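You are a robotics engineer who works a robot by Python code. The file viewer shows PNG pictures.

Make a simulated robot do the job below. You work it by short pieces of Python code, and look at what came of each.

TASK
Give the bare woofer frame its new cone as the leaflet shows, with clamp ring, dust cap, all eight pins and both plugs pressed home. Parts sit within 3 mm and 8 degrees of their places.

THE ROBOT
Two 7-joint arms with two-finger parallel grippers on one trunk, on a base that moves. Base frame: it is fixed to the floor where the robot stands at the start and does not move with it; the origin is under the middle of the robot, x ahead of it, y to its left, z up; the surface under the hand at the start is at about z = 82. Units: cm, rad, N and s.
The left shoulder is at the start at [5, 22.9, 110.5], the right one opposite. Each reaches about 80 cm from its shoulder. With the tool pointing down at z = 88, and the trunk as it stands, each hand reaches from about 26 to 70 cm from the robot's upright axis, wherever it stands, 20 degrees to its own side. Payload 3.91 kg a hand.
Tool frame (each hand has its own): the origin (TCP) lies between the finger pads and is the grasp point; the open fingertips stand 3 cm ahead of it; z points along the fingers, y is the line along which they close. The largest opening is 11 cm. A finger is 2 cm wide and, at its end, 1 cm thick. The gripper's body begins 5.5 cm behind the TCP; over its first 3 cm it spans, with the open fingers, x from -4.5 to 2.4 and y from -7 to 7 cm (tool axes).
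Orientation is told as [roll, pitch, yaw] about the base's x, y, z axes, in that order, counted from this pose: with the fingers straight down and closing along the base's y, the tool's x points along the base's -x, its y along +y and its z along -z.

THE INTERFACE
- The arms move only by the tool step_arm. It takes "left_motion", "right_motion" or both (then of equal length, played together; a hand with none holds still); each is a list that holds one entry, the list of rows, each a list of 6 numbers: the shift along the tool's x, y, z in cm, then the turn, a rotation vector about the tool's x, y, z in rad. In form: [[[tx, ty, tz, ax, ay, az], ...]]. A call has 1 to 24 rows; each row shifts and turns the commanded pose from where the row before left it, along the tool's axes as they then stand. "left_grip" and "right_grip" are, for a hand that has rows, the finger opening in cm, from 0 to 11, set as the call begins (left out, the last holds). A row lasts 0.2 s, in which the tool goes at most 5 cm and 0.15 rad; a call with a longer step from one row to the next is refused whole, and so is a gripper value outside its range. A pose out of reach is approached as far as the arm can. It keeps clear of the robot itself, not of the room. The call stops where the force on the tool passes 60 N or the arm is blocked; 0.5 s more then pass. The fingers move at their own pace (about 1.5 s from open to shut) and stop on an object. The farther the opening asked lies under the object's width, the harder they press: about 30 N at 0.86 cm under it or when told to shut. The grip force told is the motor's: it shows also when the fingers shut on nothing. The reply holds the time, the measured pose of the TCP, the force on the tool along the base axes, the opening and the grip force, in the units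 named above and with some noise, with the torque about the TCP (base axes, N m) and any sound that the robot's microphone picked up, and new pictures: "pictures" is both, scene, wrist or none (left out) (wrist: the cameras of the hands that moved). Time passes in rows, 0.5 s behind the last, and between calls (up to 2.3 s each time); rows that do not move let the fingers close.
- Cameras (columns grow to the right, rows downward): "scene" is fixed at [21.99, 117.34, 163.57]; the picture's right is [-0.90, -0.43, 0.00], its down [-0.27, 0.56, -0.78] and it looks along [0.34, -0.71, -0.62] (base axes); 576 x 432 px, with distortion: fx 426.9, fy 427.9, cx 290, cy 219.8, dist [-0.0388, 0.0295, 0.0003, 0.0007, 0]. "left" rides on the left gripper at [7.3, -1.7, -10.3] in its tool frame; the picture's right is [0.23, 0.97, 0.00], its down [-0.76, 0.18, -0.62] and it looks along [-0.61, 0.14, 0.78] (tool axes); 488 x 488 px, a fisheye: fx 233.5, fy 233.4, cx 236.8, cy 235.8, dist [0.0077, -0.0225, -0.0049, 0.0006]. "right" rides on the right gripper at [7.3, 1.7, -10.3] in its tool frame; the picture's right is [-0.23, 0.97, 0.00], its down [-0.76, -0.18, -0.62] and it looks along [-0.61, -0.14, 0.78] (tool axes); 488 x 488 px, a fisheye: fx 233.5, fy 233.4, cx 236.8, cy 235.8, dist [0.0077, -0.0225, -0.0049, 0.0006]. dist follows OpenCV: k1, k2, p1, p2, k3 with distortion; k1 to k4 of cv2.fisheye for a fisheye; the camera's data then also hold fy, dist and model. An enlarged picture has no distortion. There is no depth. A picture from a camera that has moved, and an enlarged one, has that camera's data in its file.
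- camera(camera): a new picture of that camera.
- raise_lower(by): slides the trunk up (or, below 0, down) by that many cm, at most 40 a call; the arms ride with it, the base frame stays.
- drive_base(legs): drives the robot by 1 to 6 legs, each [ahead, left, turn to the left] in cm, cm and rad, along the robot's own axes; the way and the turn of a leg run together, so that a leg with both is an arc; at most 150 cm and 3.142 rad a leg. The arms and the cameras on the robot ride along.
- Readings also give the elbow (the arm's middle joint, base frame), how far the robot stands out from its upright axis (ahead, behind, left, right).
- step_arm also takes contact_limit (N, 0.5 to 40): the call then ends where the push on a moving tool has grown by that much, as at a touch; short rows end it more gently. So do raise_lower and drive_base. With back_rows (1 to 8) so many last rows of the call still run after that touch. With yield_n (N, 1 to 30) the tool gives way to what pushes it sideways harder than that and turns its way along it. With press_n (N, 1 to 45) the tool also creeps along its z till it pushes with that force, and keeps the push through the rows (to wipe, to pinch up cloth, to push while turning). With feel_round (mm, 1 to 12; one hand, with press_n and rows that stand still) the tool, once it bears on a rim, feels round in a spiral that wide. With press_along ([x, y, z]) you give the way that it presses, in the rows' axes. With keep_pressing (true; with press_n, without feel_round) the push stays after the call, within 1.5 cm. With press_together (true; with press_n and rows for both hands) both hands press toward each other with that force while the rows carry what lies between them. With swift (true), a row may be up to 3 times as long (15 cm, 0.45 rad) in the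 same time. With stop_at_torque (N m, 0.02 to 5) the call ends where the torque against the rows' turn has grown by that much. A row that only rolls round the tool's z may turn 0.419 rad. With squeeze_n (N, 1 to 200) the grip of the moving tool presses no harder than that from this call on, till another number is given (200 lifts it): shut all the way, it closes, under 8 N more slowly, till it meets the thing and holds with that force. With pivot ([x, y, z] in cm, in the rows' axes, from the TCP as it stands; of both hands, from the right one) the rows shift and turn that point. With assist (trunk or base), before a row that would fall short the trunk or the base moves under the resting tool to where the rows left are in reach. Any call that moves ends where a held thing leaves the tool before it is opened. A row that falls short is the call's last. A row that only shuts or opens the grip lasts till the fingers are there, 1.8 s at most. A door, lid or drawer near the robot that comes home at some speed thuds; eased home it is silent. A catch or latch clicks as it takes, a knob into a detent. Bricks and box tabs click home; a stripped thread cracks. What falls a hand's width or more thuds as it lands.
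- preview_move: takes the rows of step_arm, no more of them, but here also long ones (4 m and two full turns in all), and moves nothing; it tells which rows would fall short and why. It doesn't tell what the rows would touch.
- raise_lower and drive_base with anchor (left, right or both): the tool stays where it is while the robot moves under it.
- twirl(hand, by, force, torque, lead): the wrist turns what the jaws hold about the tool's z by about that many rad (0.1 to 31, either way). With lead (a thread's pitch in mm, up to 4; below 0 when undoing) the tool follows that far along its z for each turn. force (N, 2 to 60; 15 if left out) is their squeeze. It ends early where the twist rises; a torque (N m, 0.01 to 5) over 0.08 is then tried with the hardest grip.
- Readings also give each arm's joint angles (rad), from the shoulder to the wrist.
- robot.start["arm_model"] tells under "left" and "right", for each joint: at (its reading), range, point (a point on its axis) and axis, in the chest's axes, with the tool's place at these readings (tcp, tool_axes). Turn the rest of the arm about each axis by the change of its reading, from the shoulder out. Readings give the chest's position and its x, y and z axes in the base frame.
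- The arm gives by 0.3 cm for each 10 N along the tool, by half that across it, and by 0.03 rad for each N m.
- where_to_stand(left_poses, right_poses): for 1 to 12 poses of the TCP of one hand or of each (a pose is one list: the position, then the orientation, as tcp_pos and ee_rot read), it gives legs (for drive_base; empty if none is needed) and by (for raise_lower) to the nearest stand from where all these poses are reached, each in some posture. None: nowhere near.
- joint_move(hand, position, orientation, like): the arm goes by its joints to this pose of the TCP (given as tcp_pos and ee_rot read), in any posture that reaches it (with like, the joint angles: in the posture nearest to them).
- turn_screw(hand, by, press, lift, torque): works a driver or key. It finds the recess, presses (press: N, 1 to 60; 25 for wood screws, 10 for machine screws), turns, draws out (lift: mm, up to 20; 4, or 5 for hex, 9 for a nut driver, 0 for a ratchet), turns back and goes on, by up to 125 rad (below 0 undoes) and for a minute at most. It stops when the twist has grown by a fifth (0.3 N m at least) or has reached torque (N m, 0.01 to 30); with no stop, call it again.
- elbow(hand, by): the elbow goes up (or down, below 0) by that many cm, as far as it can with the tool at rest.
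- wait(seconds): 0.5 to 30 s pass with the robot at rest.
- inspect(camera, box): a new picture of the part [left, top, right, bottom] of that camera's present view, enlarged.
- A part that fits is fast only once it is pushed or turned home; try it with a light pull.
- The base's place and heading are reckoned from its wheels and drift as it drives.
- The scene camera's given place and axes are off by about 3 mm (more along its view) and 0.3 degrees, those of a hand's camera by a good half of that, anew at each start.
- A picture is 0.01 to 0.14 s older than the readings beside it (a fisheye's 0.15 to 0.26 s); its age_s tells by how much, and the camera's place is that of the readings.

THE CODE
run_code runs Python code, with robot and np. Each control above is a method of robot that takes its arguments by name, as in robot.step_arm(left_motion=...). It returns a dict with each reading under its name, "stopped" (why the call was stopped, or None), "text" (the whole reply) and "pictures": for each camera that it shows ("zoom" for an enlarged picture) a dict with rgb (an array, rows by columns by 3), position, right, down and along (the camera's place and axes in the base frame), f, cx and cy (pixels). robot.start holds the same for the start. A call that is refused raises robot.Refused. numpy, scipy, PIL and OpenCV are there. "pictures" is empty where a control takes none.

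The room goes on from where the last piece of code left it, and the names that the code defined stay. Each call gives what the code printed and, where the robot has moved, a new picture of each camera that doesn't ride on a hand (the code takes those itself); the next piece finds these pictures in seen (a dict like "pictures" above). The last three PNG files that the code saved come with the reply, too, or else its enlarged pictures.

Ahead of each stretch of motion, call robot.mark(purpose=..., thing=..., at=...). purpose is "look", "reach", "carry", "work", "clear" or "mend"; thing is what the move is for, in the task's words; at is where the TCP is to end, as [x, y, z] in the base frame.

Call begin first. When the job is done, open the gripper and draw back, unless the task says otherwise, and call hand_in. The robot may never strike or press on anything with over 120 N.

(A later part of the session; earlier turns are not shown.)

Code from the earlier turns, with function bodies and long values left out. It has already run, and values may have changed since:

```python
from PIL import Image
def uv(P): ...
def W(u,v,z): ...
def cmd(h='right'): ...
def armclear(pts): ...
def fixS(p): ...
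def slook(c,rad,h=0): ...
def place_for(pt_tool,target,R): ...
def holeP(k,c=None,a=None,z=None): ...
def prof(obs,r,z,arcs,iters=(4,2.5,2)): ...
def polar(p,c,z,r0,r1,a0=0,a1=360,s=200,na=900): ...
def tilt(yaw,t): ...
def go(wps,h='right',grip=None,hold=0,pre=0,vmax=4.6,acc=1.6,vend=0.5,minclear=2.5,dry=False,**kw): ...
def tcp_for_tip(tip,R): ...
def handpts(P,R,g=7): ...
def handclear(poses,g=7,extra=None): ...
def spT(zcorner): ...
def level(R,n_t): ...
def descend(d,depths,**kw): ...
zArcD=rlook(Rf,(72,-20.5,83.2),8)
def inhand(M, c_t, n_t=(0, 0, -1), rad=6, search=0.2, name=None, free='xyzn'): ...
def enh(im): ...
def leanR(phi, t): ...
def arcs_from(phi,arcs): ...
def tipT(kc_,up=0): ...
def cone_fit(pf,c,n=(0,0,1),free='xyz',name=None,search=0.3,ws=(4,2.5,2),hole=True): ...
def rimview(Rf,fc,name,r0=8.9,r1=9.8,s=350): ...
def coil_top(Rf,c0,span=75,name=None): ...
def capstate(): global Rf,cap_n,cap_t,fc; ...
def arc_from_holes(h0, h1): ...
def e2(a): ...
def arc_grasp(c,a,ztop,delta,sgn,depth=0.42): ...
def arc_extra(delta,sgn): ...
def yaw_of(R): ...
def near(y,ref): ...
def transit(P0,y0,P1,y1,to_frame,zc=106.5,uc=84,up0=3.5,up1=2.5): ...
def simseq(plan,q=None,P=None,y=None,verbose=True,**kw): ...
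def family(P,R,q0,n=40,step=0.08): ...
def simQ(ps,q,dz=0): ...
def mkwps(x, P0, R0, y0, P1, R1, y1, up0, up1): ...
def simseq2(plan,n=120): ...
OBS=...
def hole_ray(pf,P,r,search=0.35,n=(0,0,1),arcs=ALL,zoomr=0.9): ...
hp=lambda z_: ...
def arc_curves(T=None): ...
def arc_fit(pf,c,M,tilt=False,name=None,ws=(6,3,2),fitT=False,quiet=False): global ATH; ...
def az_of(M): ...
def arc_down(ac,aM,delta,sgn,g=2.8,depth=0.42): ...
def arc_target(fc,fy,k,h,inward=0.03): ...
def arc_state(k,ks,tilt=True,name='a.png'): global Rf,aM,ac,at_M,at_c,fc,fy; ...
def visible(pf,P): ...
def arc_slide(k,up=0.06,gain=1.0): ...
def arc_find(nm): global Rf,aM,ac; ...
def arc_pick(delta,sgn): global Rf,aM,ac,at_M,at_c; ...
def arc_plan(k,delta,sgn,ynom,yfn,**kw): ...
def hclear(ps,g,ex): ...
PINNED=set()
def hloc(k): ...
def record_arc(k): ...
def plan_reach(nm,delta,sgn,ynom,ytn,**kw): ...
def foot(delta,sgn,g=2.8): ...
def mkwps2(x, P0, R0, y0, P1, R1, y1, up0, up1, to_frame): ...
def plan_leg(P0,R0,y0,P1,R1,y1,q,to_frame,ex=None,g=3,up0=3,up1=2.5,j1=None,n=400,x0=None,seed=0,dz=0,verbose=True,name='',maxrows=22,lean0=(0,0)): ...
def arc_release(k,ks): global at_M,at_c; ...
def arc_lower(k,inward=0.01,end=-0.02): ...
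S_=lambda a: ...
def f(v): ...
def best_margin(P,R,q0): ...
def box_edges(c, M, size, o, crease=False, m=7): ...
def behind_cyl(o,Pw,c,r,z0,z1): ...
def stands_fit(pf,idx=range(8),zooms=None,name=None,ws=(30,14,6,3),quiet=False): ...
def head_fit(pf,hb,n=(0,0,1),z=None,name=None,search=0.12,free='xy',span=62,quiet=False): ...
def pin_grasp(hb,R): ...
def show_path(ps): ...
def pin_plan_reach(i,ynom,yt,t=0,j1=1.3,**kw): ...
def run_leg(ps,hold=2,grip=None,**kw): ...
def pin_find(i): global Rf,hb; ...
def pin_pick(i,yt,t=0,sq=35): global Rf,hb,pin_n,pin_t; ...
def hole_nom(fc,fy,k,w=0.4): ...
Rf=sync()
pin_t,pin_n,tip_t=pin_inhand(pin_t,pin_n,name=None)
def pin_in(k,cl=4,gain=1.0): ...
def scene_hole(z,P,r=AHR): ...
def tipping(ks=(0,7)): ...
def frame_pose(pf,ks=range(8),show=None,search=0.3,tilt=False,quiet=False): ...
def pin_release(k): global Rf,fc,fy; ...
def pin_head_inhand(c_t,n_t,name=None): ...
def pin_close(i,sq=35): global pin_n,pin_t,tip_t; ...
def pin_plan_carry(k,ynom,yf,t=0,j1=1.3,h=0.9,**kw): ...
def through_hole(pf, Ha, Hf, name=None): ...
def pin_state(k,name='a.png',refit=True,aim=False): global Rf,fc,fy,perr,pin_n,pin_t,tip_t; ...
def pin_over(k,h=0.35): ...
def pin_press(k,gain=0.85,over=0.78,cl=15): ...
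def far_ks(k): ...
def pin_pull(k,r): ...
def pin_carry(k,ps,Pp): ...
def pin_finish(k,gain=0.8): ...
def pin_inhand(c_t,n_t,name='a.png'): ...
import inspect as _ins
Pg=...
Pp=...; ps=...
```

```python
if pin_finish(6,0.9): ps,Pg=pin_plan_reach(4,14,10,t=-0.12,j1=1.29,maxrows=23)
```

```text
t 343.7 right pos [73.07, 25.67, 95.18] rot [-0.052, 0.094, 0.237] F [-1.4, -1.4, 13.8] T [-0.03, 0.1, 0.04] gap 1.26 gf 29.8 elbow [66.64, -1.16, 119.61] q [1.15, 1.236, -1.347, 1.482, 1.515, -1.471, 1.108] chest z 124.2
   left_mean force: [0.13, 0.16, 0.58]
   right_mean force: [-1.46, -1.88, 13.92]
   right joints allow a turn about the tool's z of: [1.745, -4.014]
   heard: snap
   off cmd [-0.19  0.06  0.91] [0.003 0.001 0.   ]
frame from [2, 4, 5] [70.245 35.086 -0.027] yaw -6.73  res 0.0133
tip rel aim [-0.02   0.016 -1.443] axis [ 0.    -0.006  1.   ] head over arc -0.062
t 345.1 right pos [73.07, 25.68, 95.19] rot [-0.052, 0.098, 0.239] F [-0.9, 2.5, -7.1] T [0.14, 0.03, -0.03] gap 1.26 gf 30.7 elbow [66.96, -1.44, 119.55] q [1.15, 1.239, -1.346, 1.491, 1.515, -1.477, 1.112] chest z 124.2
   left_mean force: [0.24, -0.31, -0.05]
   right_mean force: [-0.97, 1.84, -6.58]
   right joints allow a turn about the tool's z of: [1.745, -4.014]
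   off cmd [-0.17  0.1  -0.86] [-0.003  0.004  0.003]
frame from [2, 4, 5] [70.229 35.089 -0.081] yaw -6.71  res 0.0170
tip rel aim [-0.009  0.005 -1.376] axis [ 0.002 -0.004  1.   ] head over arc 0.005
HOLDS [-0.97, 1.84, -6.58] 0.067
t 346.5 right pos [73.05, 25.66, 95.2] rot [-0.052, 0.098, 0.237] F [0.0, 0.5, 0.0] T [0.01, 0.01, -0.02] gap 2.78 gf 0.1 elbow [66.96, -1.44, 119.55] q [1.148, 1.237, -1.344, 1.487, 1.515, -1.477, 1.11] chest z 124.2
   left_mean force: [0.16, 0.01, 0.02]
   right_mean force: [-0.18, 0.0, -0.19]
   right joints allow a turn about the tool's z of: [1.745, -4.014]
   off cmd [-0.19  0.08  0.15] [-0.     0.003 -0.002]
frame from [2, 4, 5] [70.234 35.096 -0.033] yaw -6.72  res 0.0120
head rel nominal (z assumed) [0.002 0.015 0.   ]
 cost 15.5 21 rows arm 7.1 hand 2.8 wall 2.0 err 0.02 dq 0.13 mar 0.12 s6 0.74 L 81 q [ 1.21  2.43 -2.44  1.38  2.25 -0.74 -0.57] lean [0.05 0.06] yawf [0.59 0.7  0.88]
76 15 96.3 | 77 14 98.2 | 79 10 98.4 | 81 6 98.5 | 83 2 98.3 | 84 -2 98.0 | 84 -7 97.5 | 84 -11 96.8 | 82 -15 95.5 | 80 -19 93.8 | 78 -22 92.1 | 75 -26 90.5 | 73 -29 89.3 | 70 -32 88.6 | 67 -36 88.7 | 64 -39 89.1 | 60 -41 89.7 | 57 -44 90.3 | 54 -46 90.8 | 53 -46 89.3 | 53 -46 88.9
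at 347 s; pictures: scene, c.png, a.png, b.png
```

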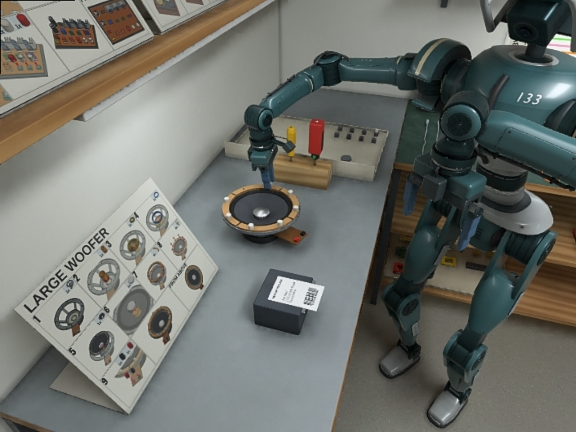

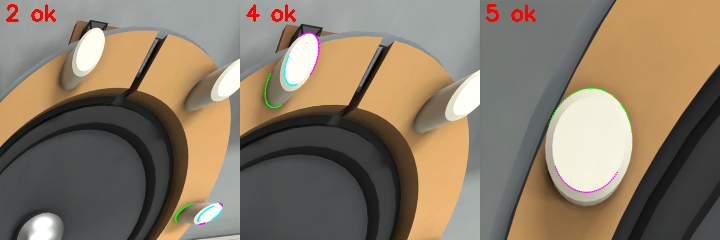

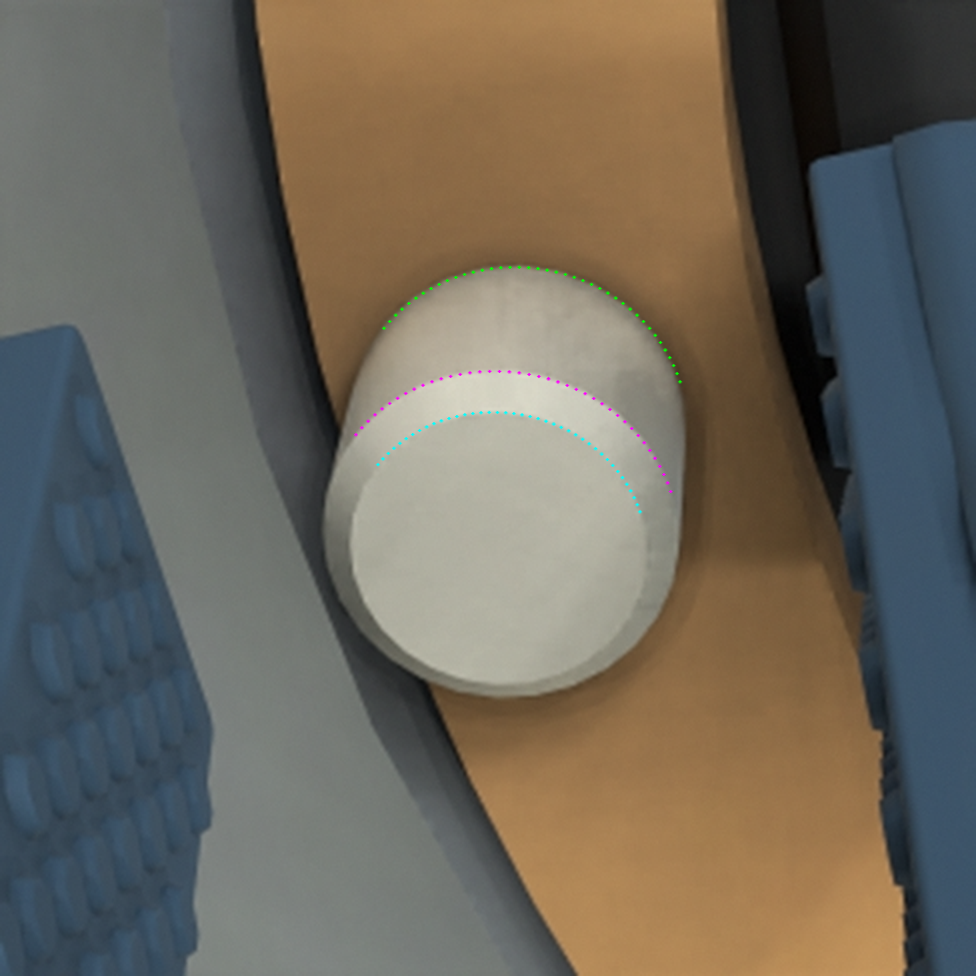

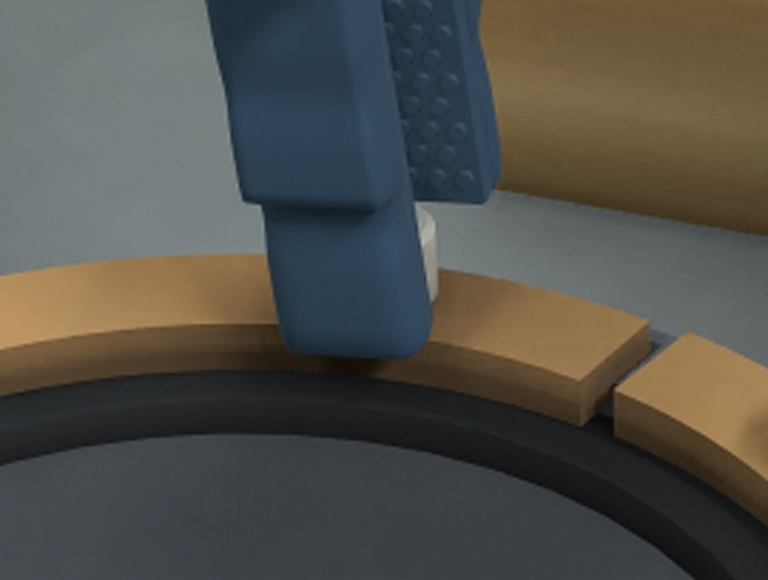

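```python
for o in OBS: print(np.round(o,2), np.round(uv(np.array(o[:2])),1) if hasattr(o,'__len__') else '')
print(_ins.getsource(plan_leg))
z=slook(W(68,-33,83),14,2.0) if False else None
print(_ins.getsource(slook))
```

```text
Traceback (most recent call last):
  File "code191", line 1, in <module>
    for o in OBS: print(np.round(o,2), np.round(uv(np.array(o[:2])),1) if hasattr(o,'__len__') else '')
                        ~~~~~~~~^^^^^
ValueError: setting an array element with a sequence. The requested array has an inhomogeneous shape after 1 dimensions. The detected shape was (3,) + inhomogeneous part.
at 347 s; pictures: none, as the robot has not moved
```

```python
for o in OBS: print(o, np.round(uv(np.array(o[0])),1))
z=robot.inspect(camera='scene',box=[220,100,400,200])['pictures']['zoom']; Image.fromarray(z['rgb']).save('a.png')
```

```text
(array([ 58.327, -32.201]), 1.2, 84.2) [ 53.  -40.4]
(array([ 63.27 , -31.468]), 1.2, 84.2) [ 58.  -40.4]
(array([ 68.206, -30.72 ]), 1.2, 84.2) [ 62.9 -40.4]
(array([ 73.148, -29.996]), 1.2, 84.2) [ 67.9 -40.4]
(array([ 59.277, -38.11 ]), 1.2, 85.4) [ 53.  -46.4]
(array([ 64.193, -37.393]), 1.2, 84.2) [ 58.  -46.4]
(array([ 69.133, -36.642]), 1.2, 84.2) [ 63.  -46.4]
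(array([ 74.092, -35.907]), 1.2, 84.2) [ 68.  -46.4]
(array([ 80.4, -26.7]), 1.3, 85.9) [ 75.6 -38.2]
(array([ 81.3, -33.3]), 1.3, 85.9) [ 75.5 -44.9]
at 347 s; pictures: a.png
```

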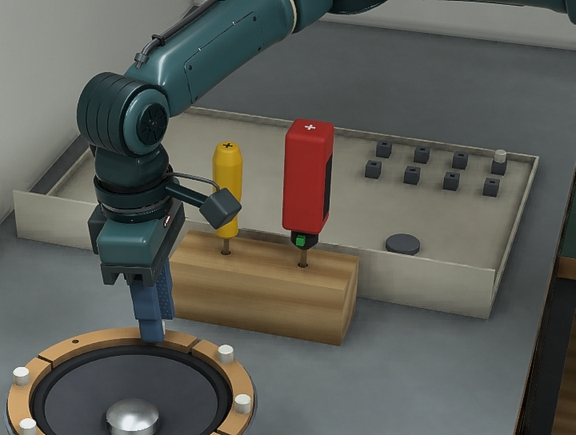

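```python
robot.mark(purpose='reach',thing='pin',at=Pg.tolist()); r=run_leg(ps); pin_find(4)
RfLast=Rf
if pin_pick(4,10,t=-0.12): ps,Pp=pin_plan_carry(7,10,50,t=-0.12,maxrows=23,j1=1.25)
```

```text
t 351.2 right pos [59.68, -38.31, 89.42] rot [-0.003, 0.12, 0.178] F [0.0, -0.2, 0.3] T [0.01, 0.01, -0.02] gap 2.78 gf 0.0 elbow [43.97, -28.26, 130.45] q [1.251, 2.482, -2.386, 1.382, 2.136, -0.805, -0.52] chest z 124.2
   left_mean force: [0.16, 0.07, 0.0]
   right_mean force: [-0.58, -0.15, -0.05]
   right joints allow a turn about the tool's z of: [3.84, -2.443]
   off cmd [ 0.14 -0.18  0.56] [-0.003 -0.001  0.004]
stands [4, 0, 5, 1] shift [ 0.014 -0.114 -0.063] yaw 0.48 res 0.0021 n=125
head bottom [ 59.293 -38.399  84.127] res 0.0018
head bottom in tool [-0.278 -0.072  5.226]
t 352.7 right pos [59.56, -38.24, 87.42] rot [-0.003, 0.12, 0.178] F [-0.9, 0.0, 0.3] T [0.01, -0.01, -0.01] gap 2.78 gf 0.2 elbow [44.35, -28.02, 128.95] q [1.3, 2.452, -2.445, 1.347, 2.14, -0.775, -0.525] chest z 124.3
   left_mean force: [0.1, 0.27, -0.01]
   right_mean force: [0.73, -0.29, 0.16]
   right joints allow a turn about the tool's z of: [3.665, -2.443]
   off cmd [-0.08  0.1   0.02] [-0.003 -0.001  0.004]
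stands [4, 0, 5, 1] shift [ 0.266 -0.185 -0.011] yaw 0.59 res 0.0017 n=111
head bottom [ 59.542 -38.481  84.179] res 0.0015
head bottom in tool [-0.138 -0.109  3.337]
error [0.126 0.016 0.129]
t 353.5 right pos [59.56, -38.24, 87.43] rot [-0.003, 0.12, 0.178] F [-0.1, 0.4, 0.6] T [0.0, -0.06, 0.03] gap 1.22 gf 29.7 elbow [44.35, -28.02, 128.95] q [1.3, 2.452, -2.445, 1.347, 2.14, -0.775, -0.525] chest z 124.3
   left_mean force: [-0.11, -0.28, 0.19]
   right_mean force: [0.19, 0.21, -0.19]
   right joints allow a turn about the tool's z of: [3.665, -2.443]
   off cmd [-0.21  0.08 -0.08] [0.    0.003 0.002]
stands [0, 1] shift [ 0.265 -0.184  0.007] yaw 0.63 res 0.0009 n=72
head bottom [ 59.523 -38.374  84.197] res 0.0037
head bottom in tool [-0.126  0.002  3.32 ]
head in hand [-0.126 -0.013  3.32 ] n [ 0.118  0.013 -0.993] res 0.0025
 cost 16.1 22 rows arm 5.2 hand 2.9 wall 2.0 err 0.00 dq 0.11 mar 0.10 s6 0.79 L 83 q [ 1.23  1.   -1.25  1.04  1.44 -1.61  0.25] lean [-0.03  0.05] yawf [0.01 0.51 0.55]
53 -47 88.7 | 54 -46 90.7 | 58 -44 90.7 | 61 -41 90.6 | 65 -38 90.6 | 68 -35 90.6 | 71 -32 91.0 | 74 -29 91.7 | 77 -26 92.6 | 80 -22 93.6 | 82 -19 94.6 | 84 -15 95.6 | 85 -11 96.4 | 85 -6 97.2 | 85 -2 97.9 | 85 2 98.5 | 85 7 98.9 | 84 11 99.1 | 83 16 99.1 | 83 18 99.2 | 83 18 97.9 | 83 18 97.4
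at 354 s; pictures: scene, a.png, b.png
```

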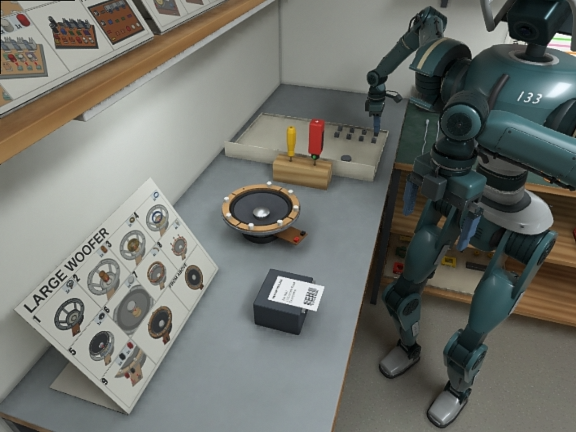

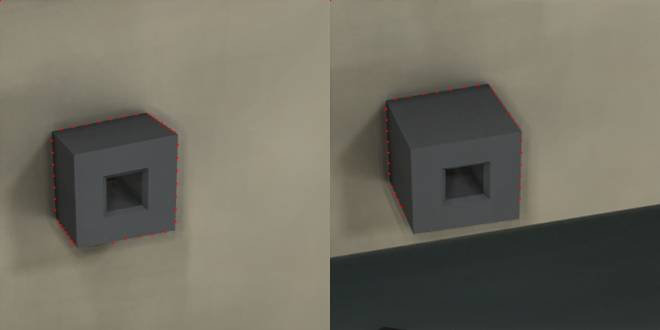

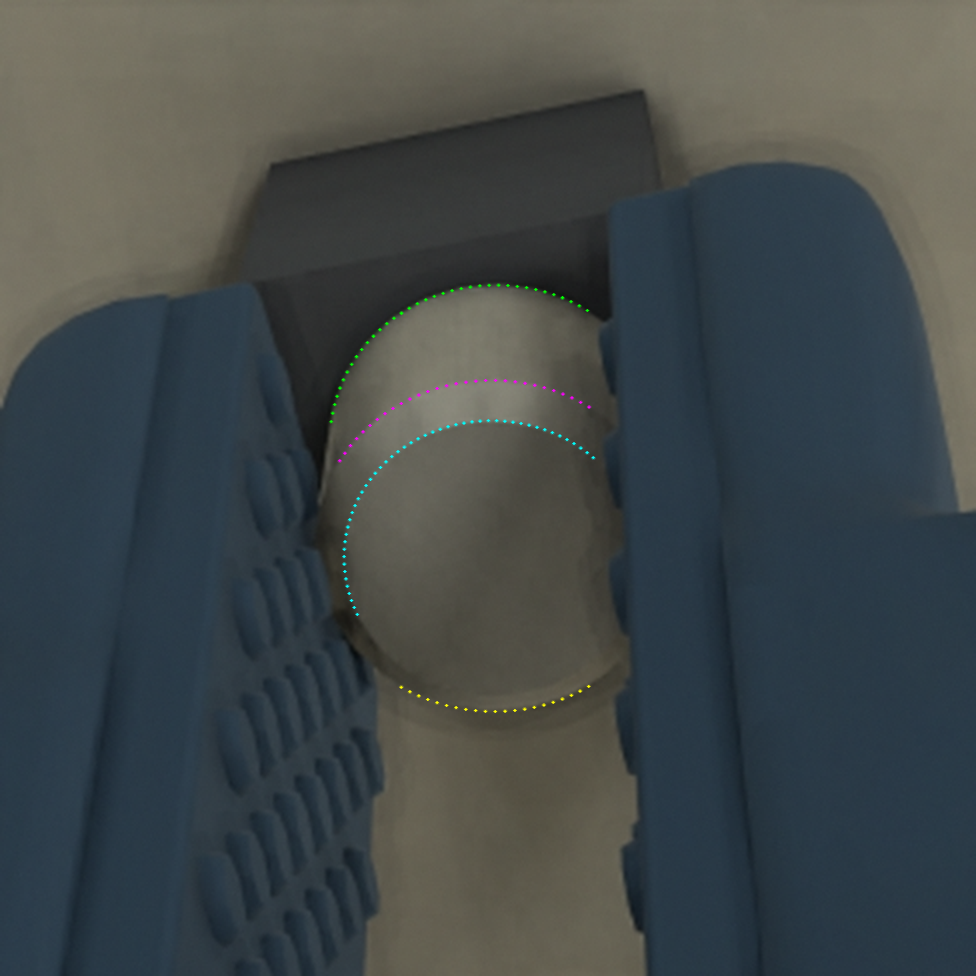

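```python
Image.fromarray(Rf['rgb']).resize((976,976),Image.LANCZOS).save('a.png')
z=robot.inspect(camera='scene',box=[95,335,165,400])['pictures']['zoom']; Image.fromarray(z['rgb']).resize((z['rgb'].shape[1]*2,z['rgb'].shape[0]*2),Image.LANCZOS).save('b.png')
Image.fromarray(zArcD['rgb']).save('c.png')
```

```text
at 354 s; pictures: a.png, b.png, c.png
```

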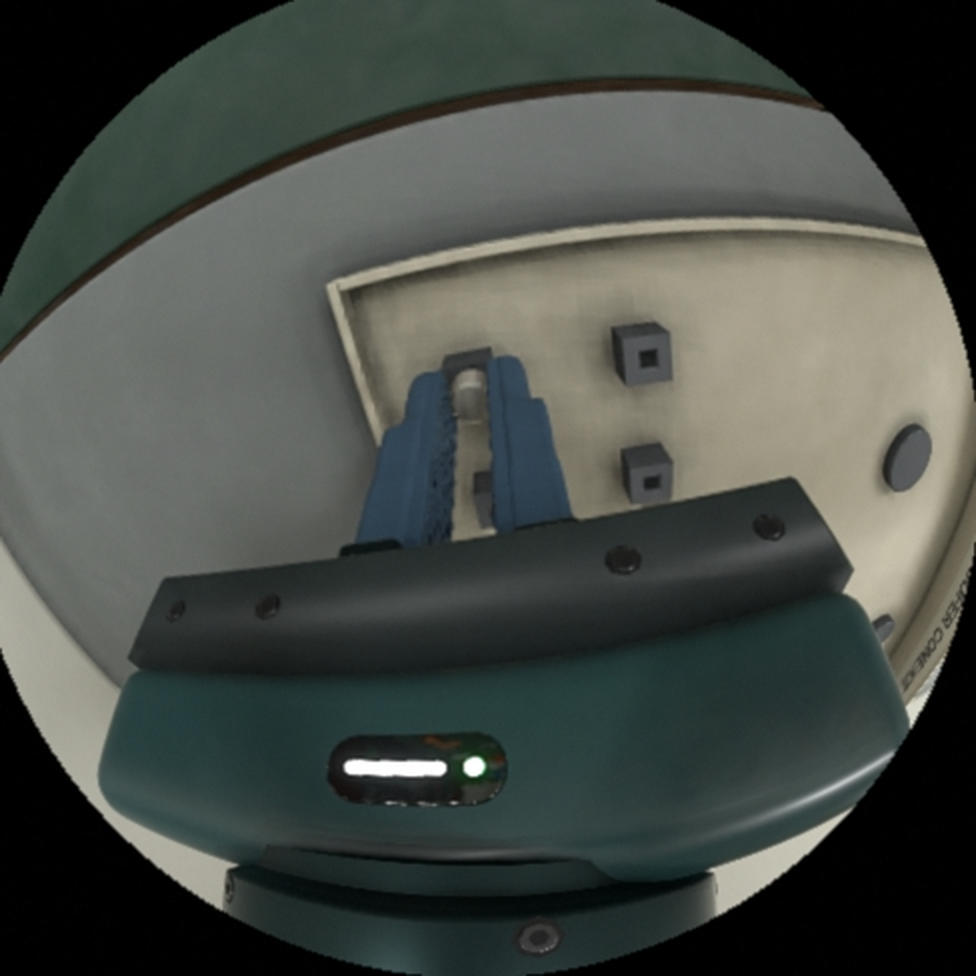

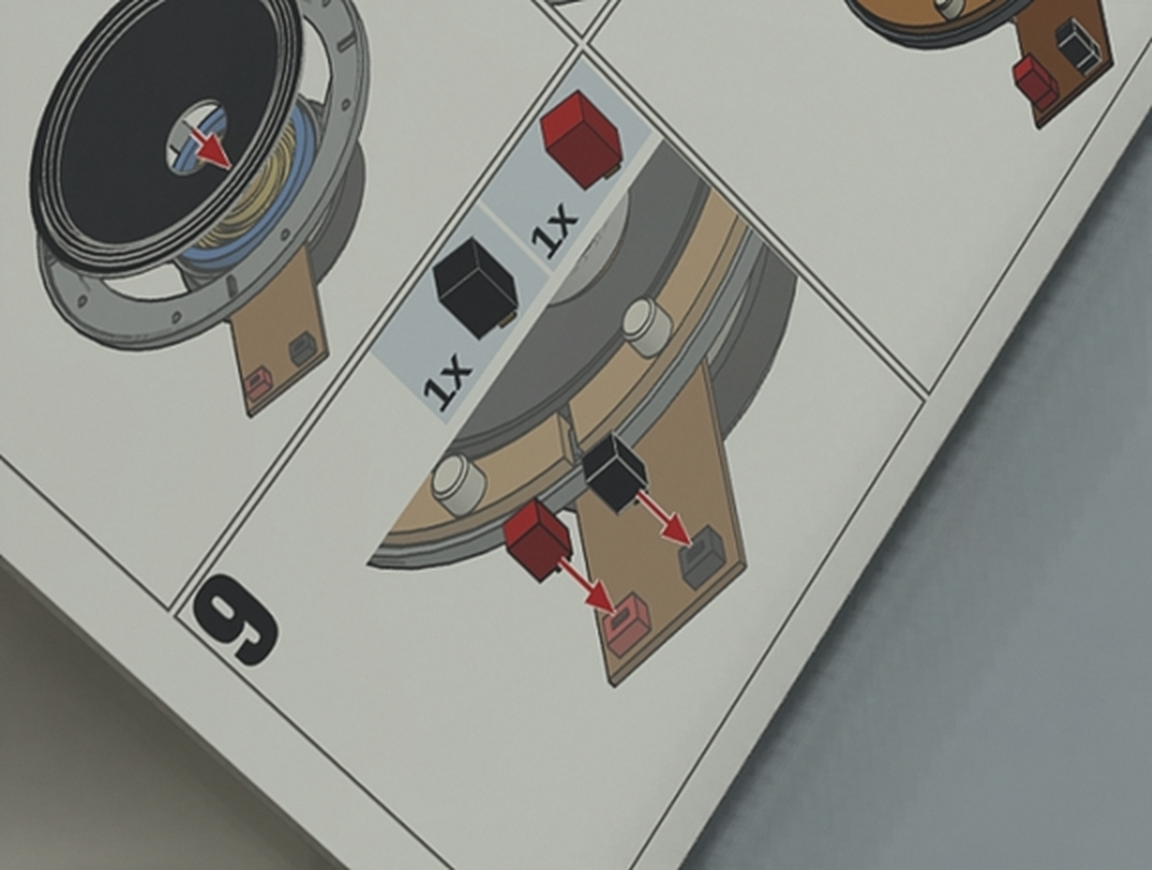

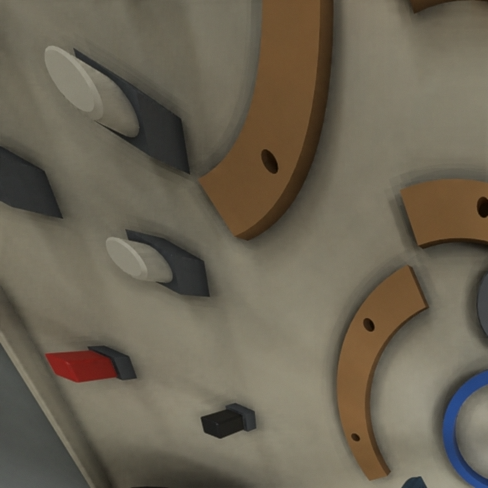

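```python
pin_carry(7,ps,Pp)
```

```text
t 358.4 right pos [79.21, 30.59, 97.4] rot [0.017, 0.118, 0.87] F [-0.2, 0.0, -0.2] T [0.0, 0.02, 0.0] gap 1.22 gf 30.1 elbow [66.25, 5.87, 118.57] q [1.253, 1.005, -1.283, 1.037, 1.464, -1.609, 0.257] chest z 123.8
   left_mean force: [0.22, 0.44, -0.09]
   right_mean force: [-0.4, 0.05, -0.11]
   right joints allow a turn about the tool's z of: [2.793, -3.142]
   off cmd [0.07 0.24 0.01] [ 0.002  0.003 -0.005]
frame from [2, 3, 4, 5, 6] [70.177 35.021 -0.12 ] yaw -6.82  res 0.0213
head [-0.102 -0.01   3.32 ] n [ 0.083  0.004 -0.997] res 0.0026 | tip [-0.223 -0.02   4.696] res 0.0009 n from tip [ 0.086  0.006 -0.996]
frame hole seen rel arc hole [-0.053 -0.032] rel model [ 0.007 -0.001] n 31 res 0.0010
arc hole rel frame hole [0.053 0.032] aim [0.023 0.009 0.   ]
tip rel aim [-0.07   0.223  1.019] axis [0.028 0.018 0.999] head over arc 2.399
t 359.3 right pos [79.06, 30.26, 96.72] rot [0.005, 0.086, 0.87] F [-0.9, -0.7, -0.4] T [-0.01, -0.01, 0.04] gap 1.22 gf 29.7 elbow [66.22, 4.79, 118.41] q [1.229, 1.037, -1.283, 1.096, 1.452, -1.567, 0.286] chest z 123.8
   left_mean force: [0.3, 0.22, 0.47]
   right_mean force: [-0.59, -0.26, -0.35]
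   right joints allow a turn about the tool's z of: [2.618, -3.142]
   off cmd [-0.07  0.04 -0.01] [-0.    -0.001  0.002]
frame from [2, 4, 5, 6] [70.228 35.05  -0.014] yaw -6.81  res 0.0130
head [-0.101 -0.009  3.32 ] n [ 0.082  0.003 -0.997] res 0.0024 | tip [-0.222 -0.02   4.696] res 0.0005 n from tip [ 0.086  0.006 -0.996]
tip rel aim [-0.061 -0.06   0.285] axis [-0.  0.  1.] head over arc 1.665
at 359 s; pictures: scene, b.png, c.png, a.png
```

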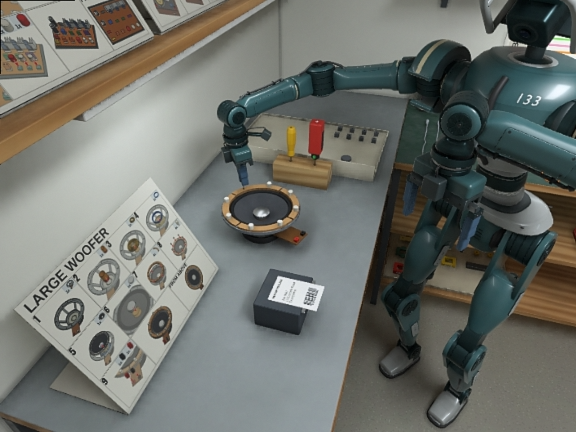

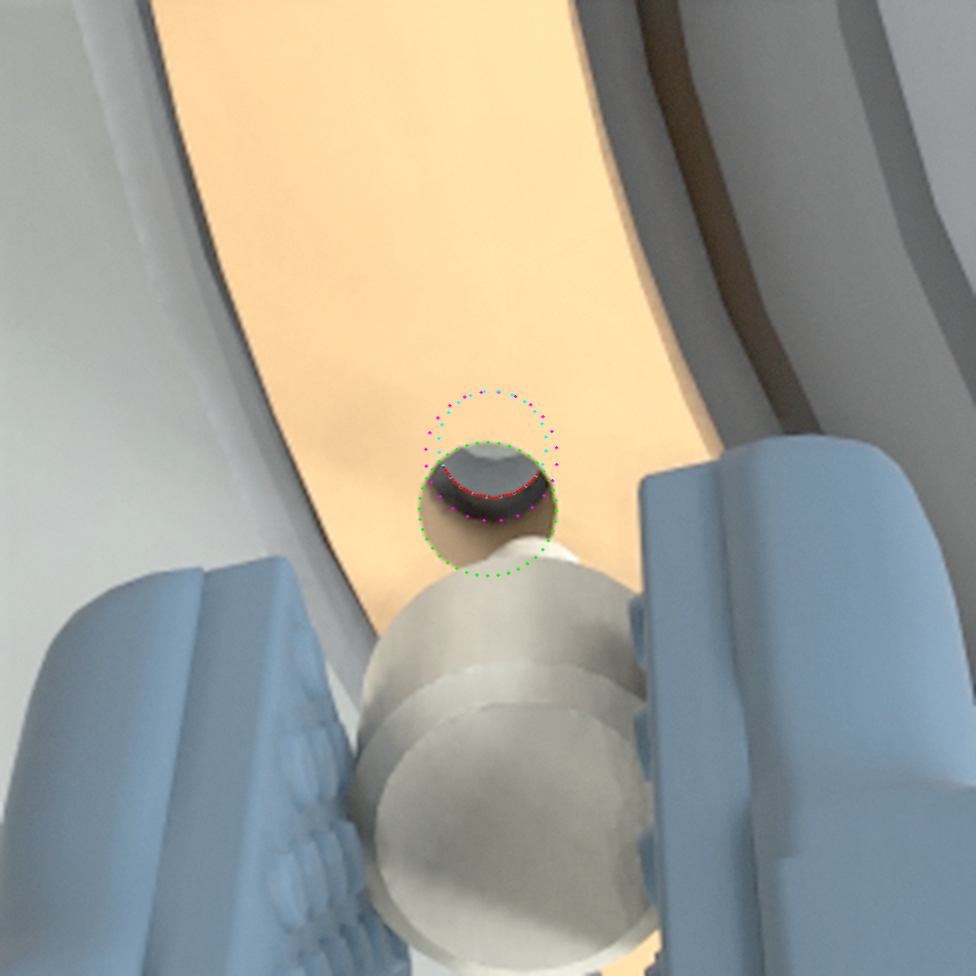

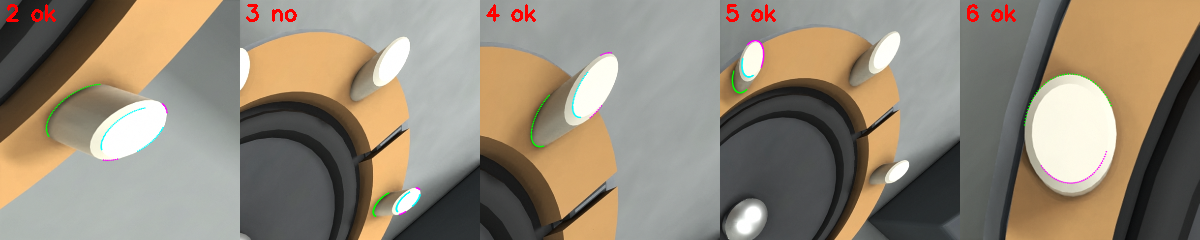

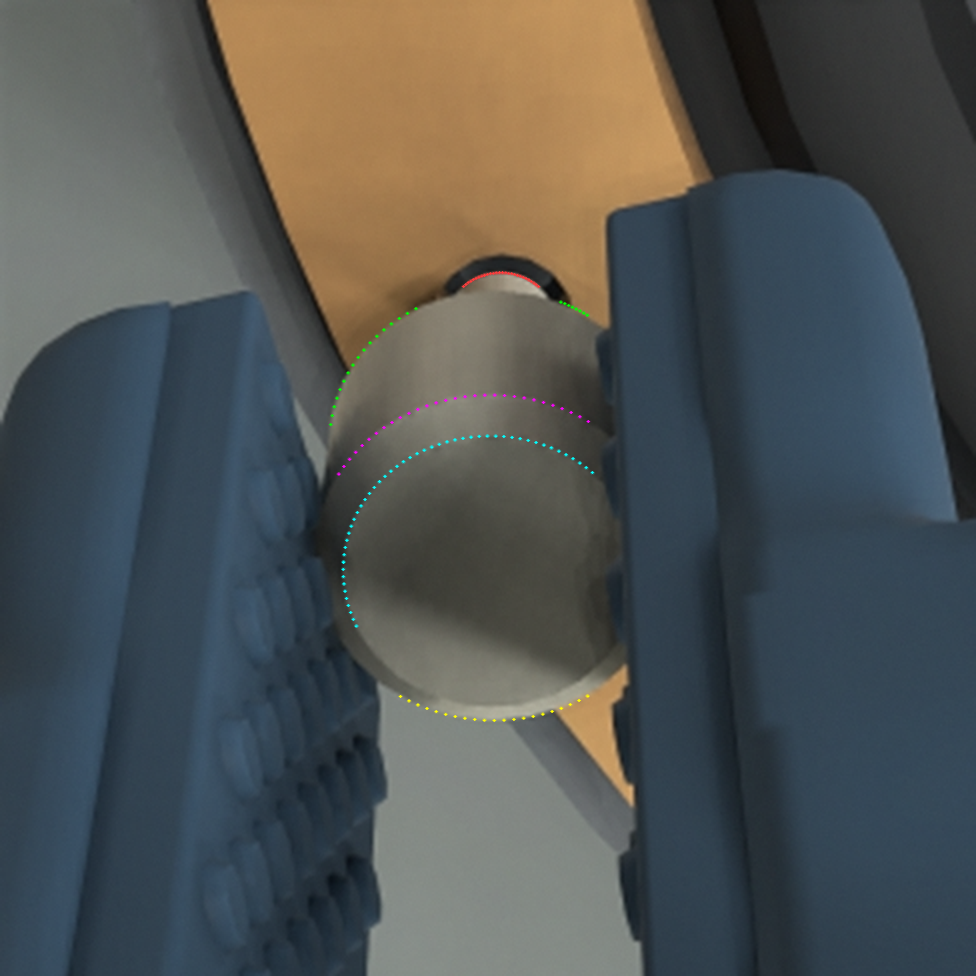

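```python
ok=pin_finish(7,0.85); print(ok,PINNED)
Image.fromarray(Rf['rgb']).resize((976,976),Image.LANCZOS).save('c.png')
```

```text
t 362.4 right pos [79.11, 30.19, 95.21] rot [0.005, 0.093, 0.869] F [-1.9, -2.5, 4.0] T [-0.11, 0.1, 0.01] gap 1.23 gf 30.0 elbow [66.23, 5.38, 118.03] q [1.199, 1.014, -1.281, 1.059, 1.445, -1.539, 0.267] chest z 123.8
   left_mean force: [0.2, 0.49, 0.4]
   right_mean force: [-0.45, -1.29, 14.08]
   right joints allow a turn about the tool's z of: [2.618, -3.142]
   heard: snap
   stopped in row 13 (right hand): the force on the tool changed by as much as was asked; the commanded pose now lies on the row's line, as far along as the tool got
frame from [2, 3, 6] [70.301 35.112 -0.125] yaw -6.75  res 0.0087
tip rel aim [-0.009 -0.075 -1.383] axis [0.002 0.005 1.   ] head over arc -0.002
t 363.7 right pos [79.15, 30.27, 95.86] rot [0.008, 0.094, 0.87] F [-2.5, -0.7, -2.0] T [-0.07, 0.11, -0.01] gap 1.23 gf 29.8 elbow [66.55, 5.2, 117.81] q [1.21, 1.021, -1.274, 1.068, 1.447, -1.557, 0.271] chest z 123.8
   left_mean force: [0.08, -0.13, 0.06]
   right_mean force: [-2.78, -0.76, -2.39]
   right joints allow a turn about the tool's z of: [2.618, -3.142]
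   off cmd [-0.1   0.   -0.15] [-0.     0.005  0.   ]
frame from [2, 3, 4, 5, 6] [70.243 35.069 -0.096] yaw -6.66  res 0.0216
tip rel aim [-0.    -0.056 -0.621] axis [0.003 0.005 1.   ] head over arc 0.760
CHECK [-2.78, -0.76, -2.39] 0.762
False {0, 1, 2, 3, 4, 5, 6}
at 364 s; pictures: scene, c.png
```

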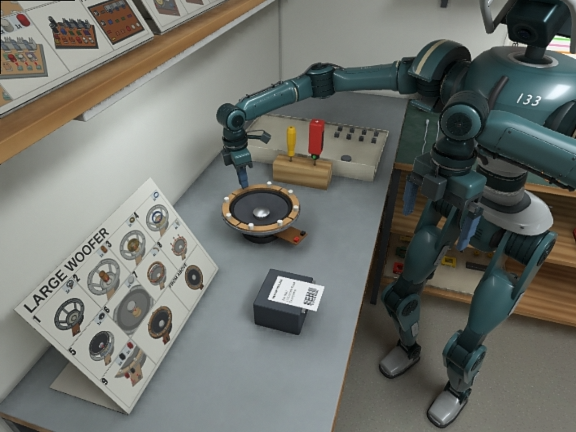

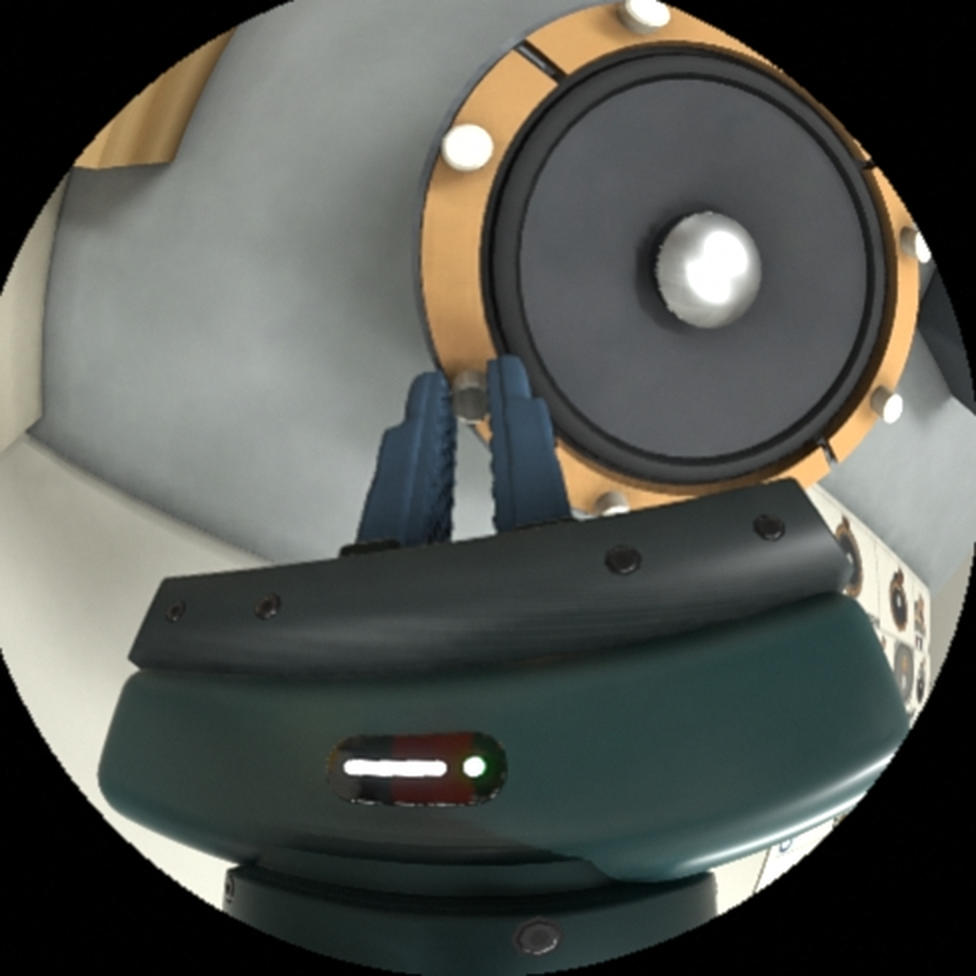

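```python
pin_state(7)
P,R=cmd(); z=slook(P+R@pin_t-[0,0,1.5],1.5,2.0); Image.fromarray(z['rgb']).resize((768,580),Image.LANCZOS).save('b.png')
```

```text
frame from [2, 3, 4, 5, 6] [70.243 35.069 -0.095] yaw -6.66  res 0.0201
head [-0.108  0.01   3.32 ] n [ 0.098 -0.01  -0.995] res 0.0020 | tip [-0.299 -0.038  4.694] res 0.0046 n from tip [ 0.126  0.021 -0.992]
  (tip not trusted)
tip rel aim [-0.019 -0.011 -0.621] axis [ 0.008 -0.015  1.   ] head over arc 0.758
at 364 s; pictures: c.png, a.png, b.png
```

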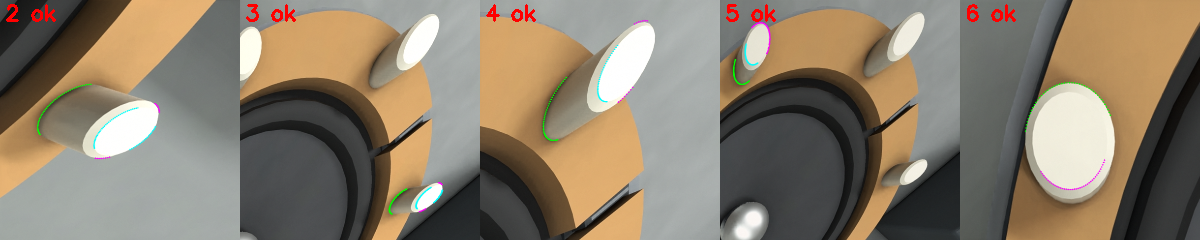

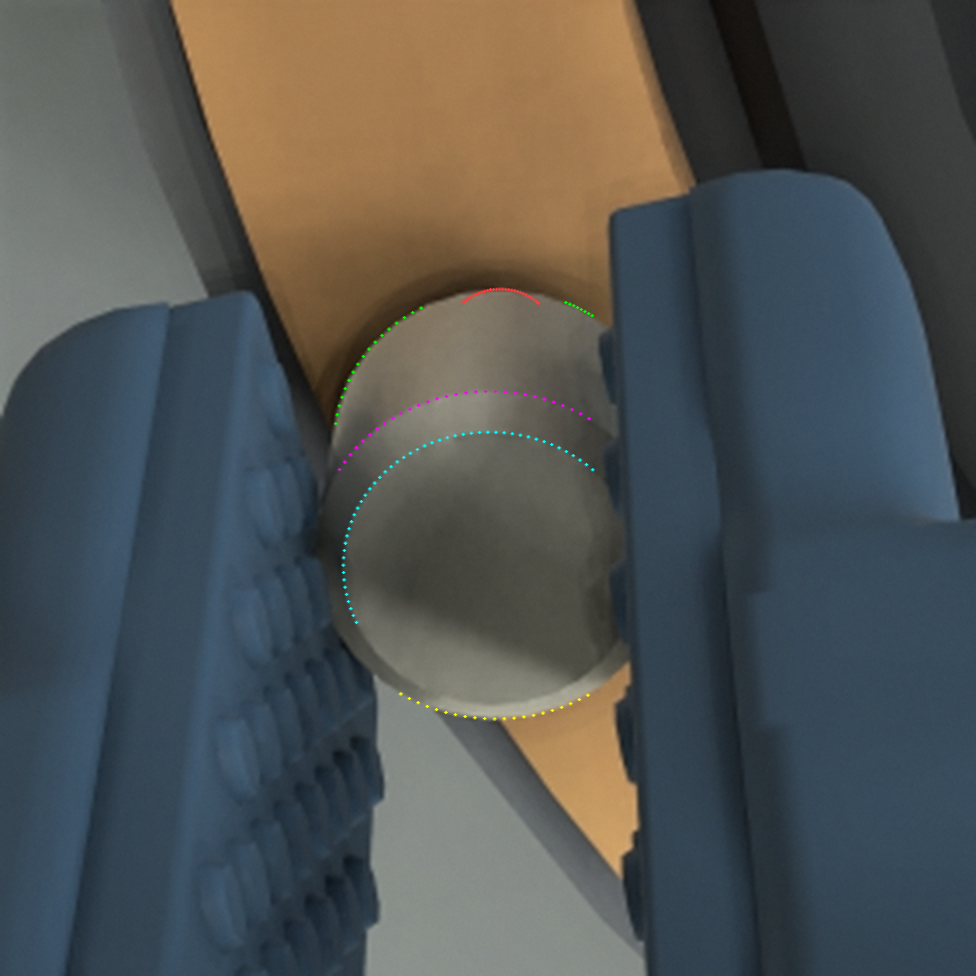

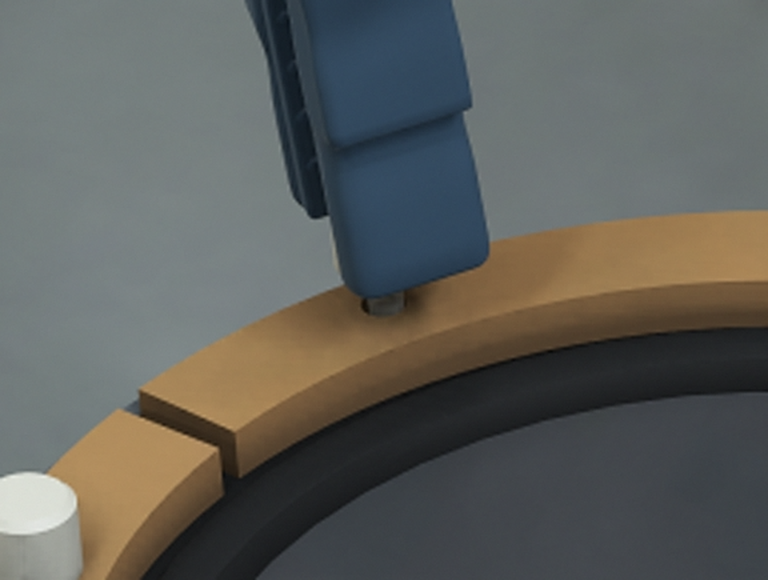

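```python
P,R=cmd(); robot.mark(purpose='mend',thing='pin',at=(P+[0,0,0.95]).tolist())
r=descend([0,0],[-0.45,-0.85,-0.95,-0.95,-0.95]); pin_state(7,aim=False)
```

```text
t 364.8 right pos [79.21, 30.27, 97.05] rot [0.006, 0.089, 0.869] F [-0.2, 0.3, -0.5] T [-0.02, -0.03, 0.0] gap 1.23 gf 30.3 elbow [66.44, 4.95, 118.48] q [1.227, 1.031, -1.267, 1.089, 1.443, -1.578, 0.279] chest z 123.8
   left_mean force: [-0.04, 0.07, 0.0]
   right_mean force: [0.31, 0.35, 0.07]
   right joints allow a turn about the tool's z of: [2.618, -3.142]
   heard: pop
   off cmd [-0.01  0.01  0.32] [ 0.002 -0.002 -0.002]
frame from [2, 3, 4, 5, 6] [70.211 35.204  0.064] yaw -6.67  res 0.0126
head [-0.108  0.01   3.32 ] n [ 0.098 -0.011 -0.995] res 0.0020 | tip [-0.249  0.02   4.694] res 0.0006 n from tip [ 0.101 -0.009 -0.995]
tip rel aim [ 0.06  -0.014  0.485] axis [ 0.001 -0.02   1.   ] head over arc 1.865
at 365 s; pictures: scene, c.png, a.png
```

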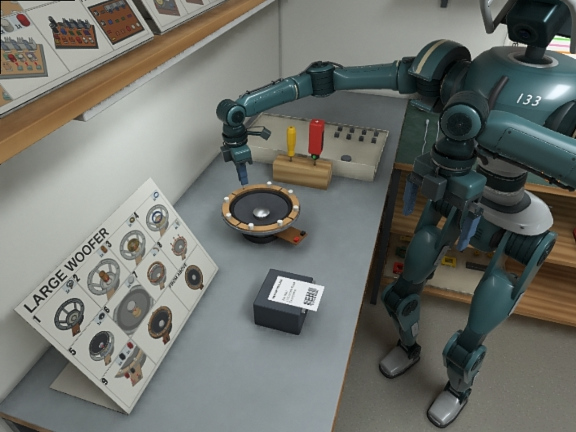

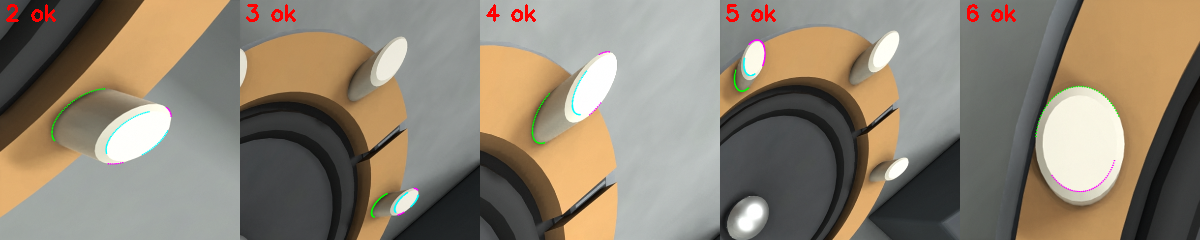

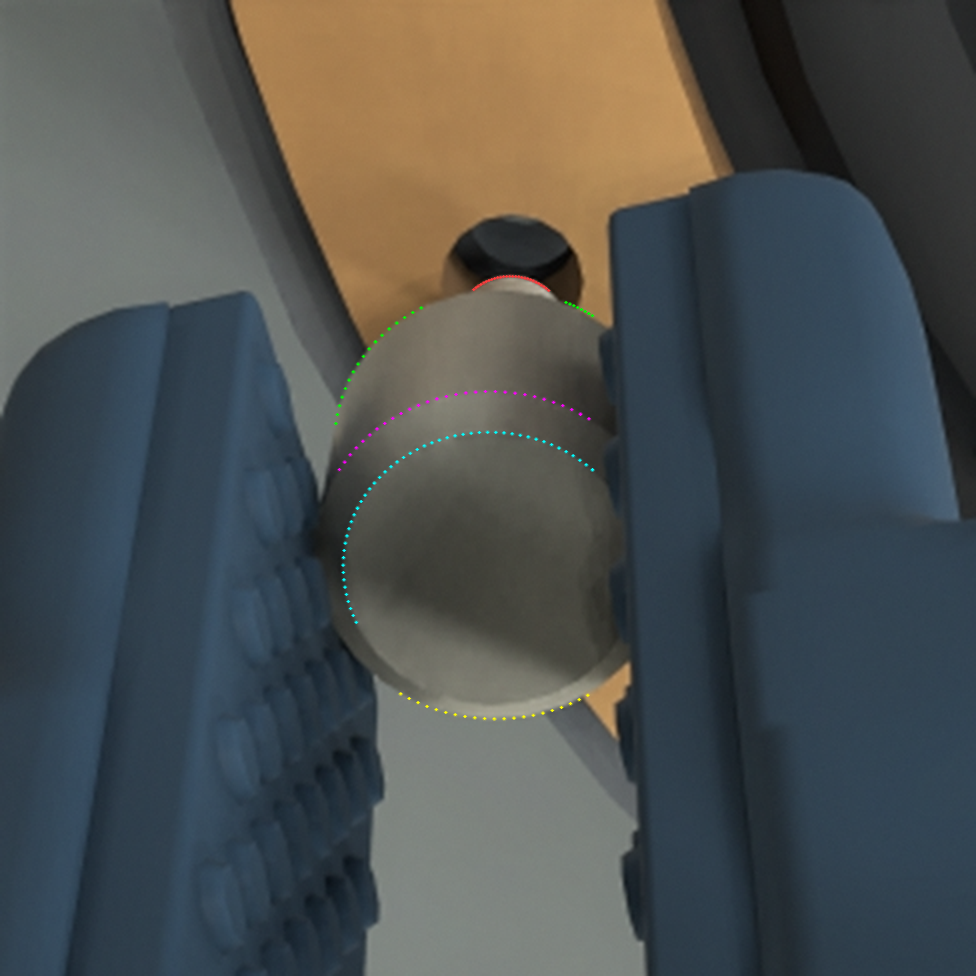

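```python
def pin_pull(k,r):
    F=r['right_contact_force'][2] if r['stopped'] else r.get('right_mean force',r['right_contact_force'])[2]; h0=perr[2]; up=F/17.5+(0.15 if r['stopped'] else 0.2)
    r2=descend([0,0],[-0.4*up,-0.75*up,-0.95*up,-up,-up,-up]); pin_state(k,refit=False)
    ok=r2['right_mean force'][2]<-1.8 and perr[2]-h0<0.1; print('HOLDS' if ok else 'CHECK', r2['right_mean force'],round(perr[2]-h0,3)); return ok
ok=pin_finish(7,0.85); print(ok,PINNED)
```

```text
t 368.0 right pos [79.07, 30.22, 95.05] rot [0.005, 0.092, 0.869] F [-1.6, -1.4, 2.5] T [-0.07, 0.07, 0.0] gap 1.23 gf 30.1 elbow [66.32, 5.2, 117.68] q [1.19, 1.012, -1.264, 1.058, 1.436, -1.545, 0.267] chest z 123.8
   left_mean force: [-0.25, -0.63, -0.85]
   right_mean force: [0.21, -1.76, 13.98]
   right joints allow a turn about the tool's z of: [2.618, -3.142]
   heard: snap
   stopped in row 14 (right hand): the force on the tool changed by as much as was asked; the commanded pose now lies on the row's line, as far along as the tool got
frame from [2, 3, 6] [70.277 35.092 -0.051] yaw -6.64  res 0.0107
tip rel aim [-0.015 -0.007 -1.37 ] axis [ 0.003 -0.015  1.   ] head over arc 0.011
t 369.3 right pos [79.08, 30.23, 95.05] rot [0.006, 0.094, 0.871] F [-2.8, 0.0, -4.1] T [-0.05, 0.08, 0.02] gap 1.23 gf 29.7 elbow [65.97, 5.1, 118.05] q [1.19, 1.012, -1.264, 1.059, 1.436, -1.546, 0.267] chest z 123.8
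   left_mean force: [0.45, 0.05, -0.07]
   right_mean force: [-2.12, -0.77, -3.88]
   right joints allow a turn about the tool's z of: [2.618, -3.142]
   off cmd [-0.17 -0.06 -0.32] [-0.     0.004  0.   ]
frame from [2, 3, 6] [70.277 35.089 -0.047] yaw -6.63  res 0.0108
tip rel aim [-0.015 -0.003 -1.365] axis [ 0.005 -0.014  1.   ] head over arc 0.015
HOLDS [-2.12, -0.77, -3.88] 0.005
t 370.7 right pos [79.08, 30.23, 95.06] rot [0.006, 0.094, 0.871] F [-0.3, -0.5, 0.5] T [-0.04, 0.02, 0.01] gap 2.81 gf 0.0 elbow [66.18, 5.58, 117.51] q [1.19, 1.012, -1.262, 1.058, 1.436, -1.546, 0.267] chest z 123.8
   left_mean force: [-0.03, 0.2, 0.15]
   right_mean force: [-0.33, -0.03, -0.24]
   right joints allow a turn about the tool's z of: [2.618, -3.142]
   off cmd [-0.17 -0.07 -0.02] [ 0.     0.002 -0.   ]
frame from [2, 3, 6] [70.278 35.093 -0.042] yaw -6.64  res 0.0107
head rel nominal (z assumed) [ 0.026 -0.02   0.   ]
True {0, 1, 2, 3, 4, 5, 6, 7}
at 371 s; pictures: scene, c.png, a.png, b.png
```

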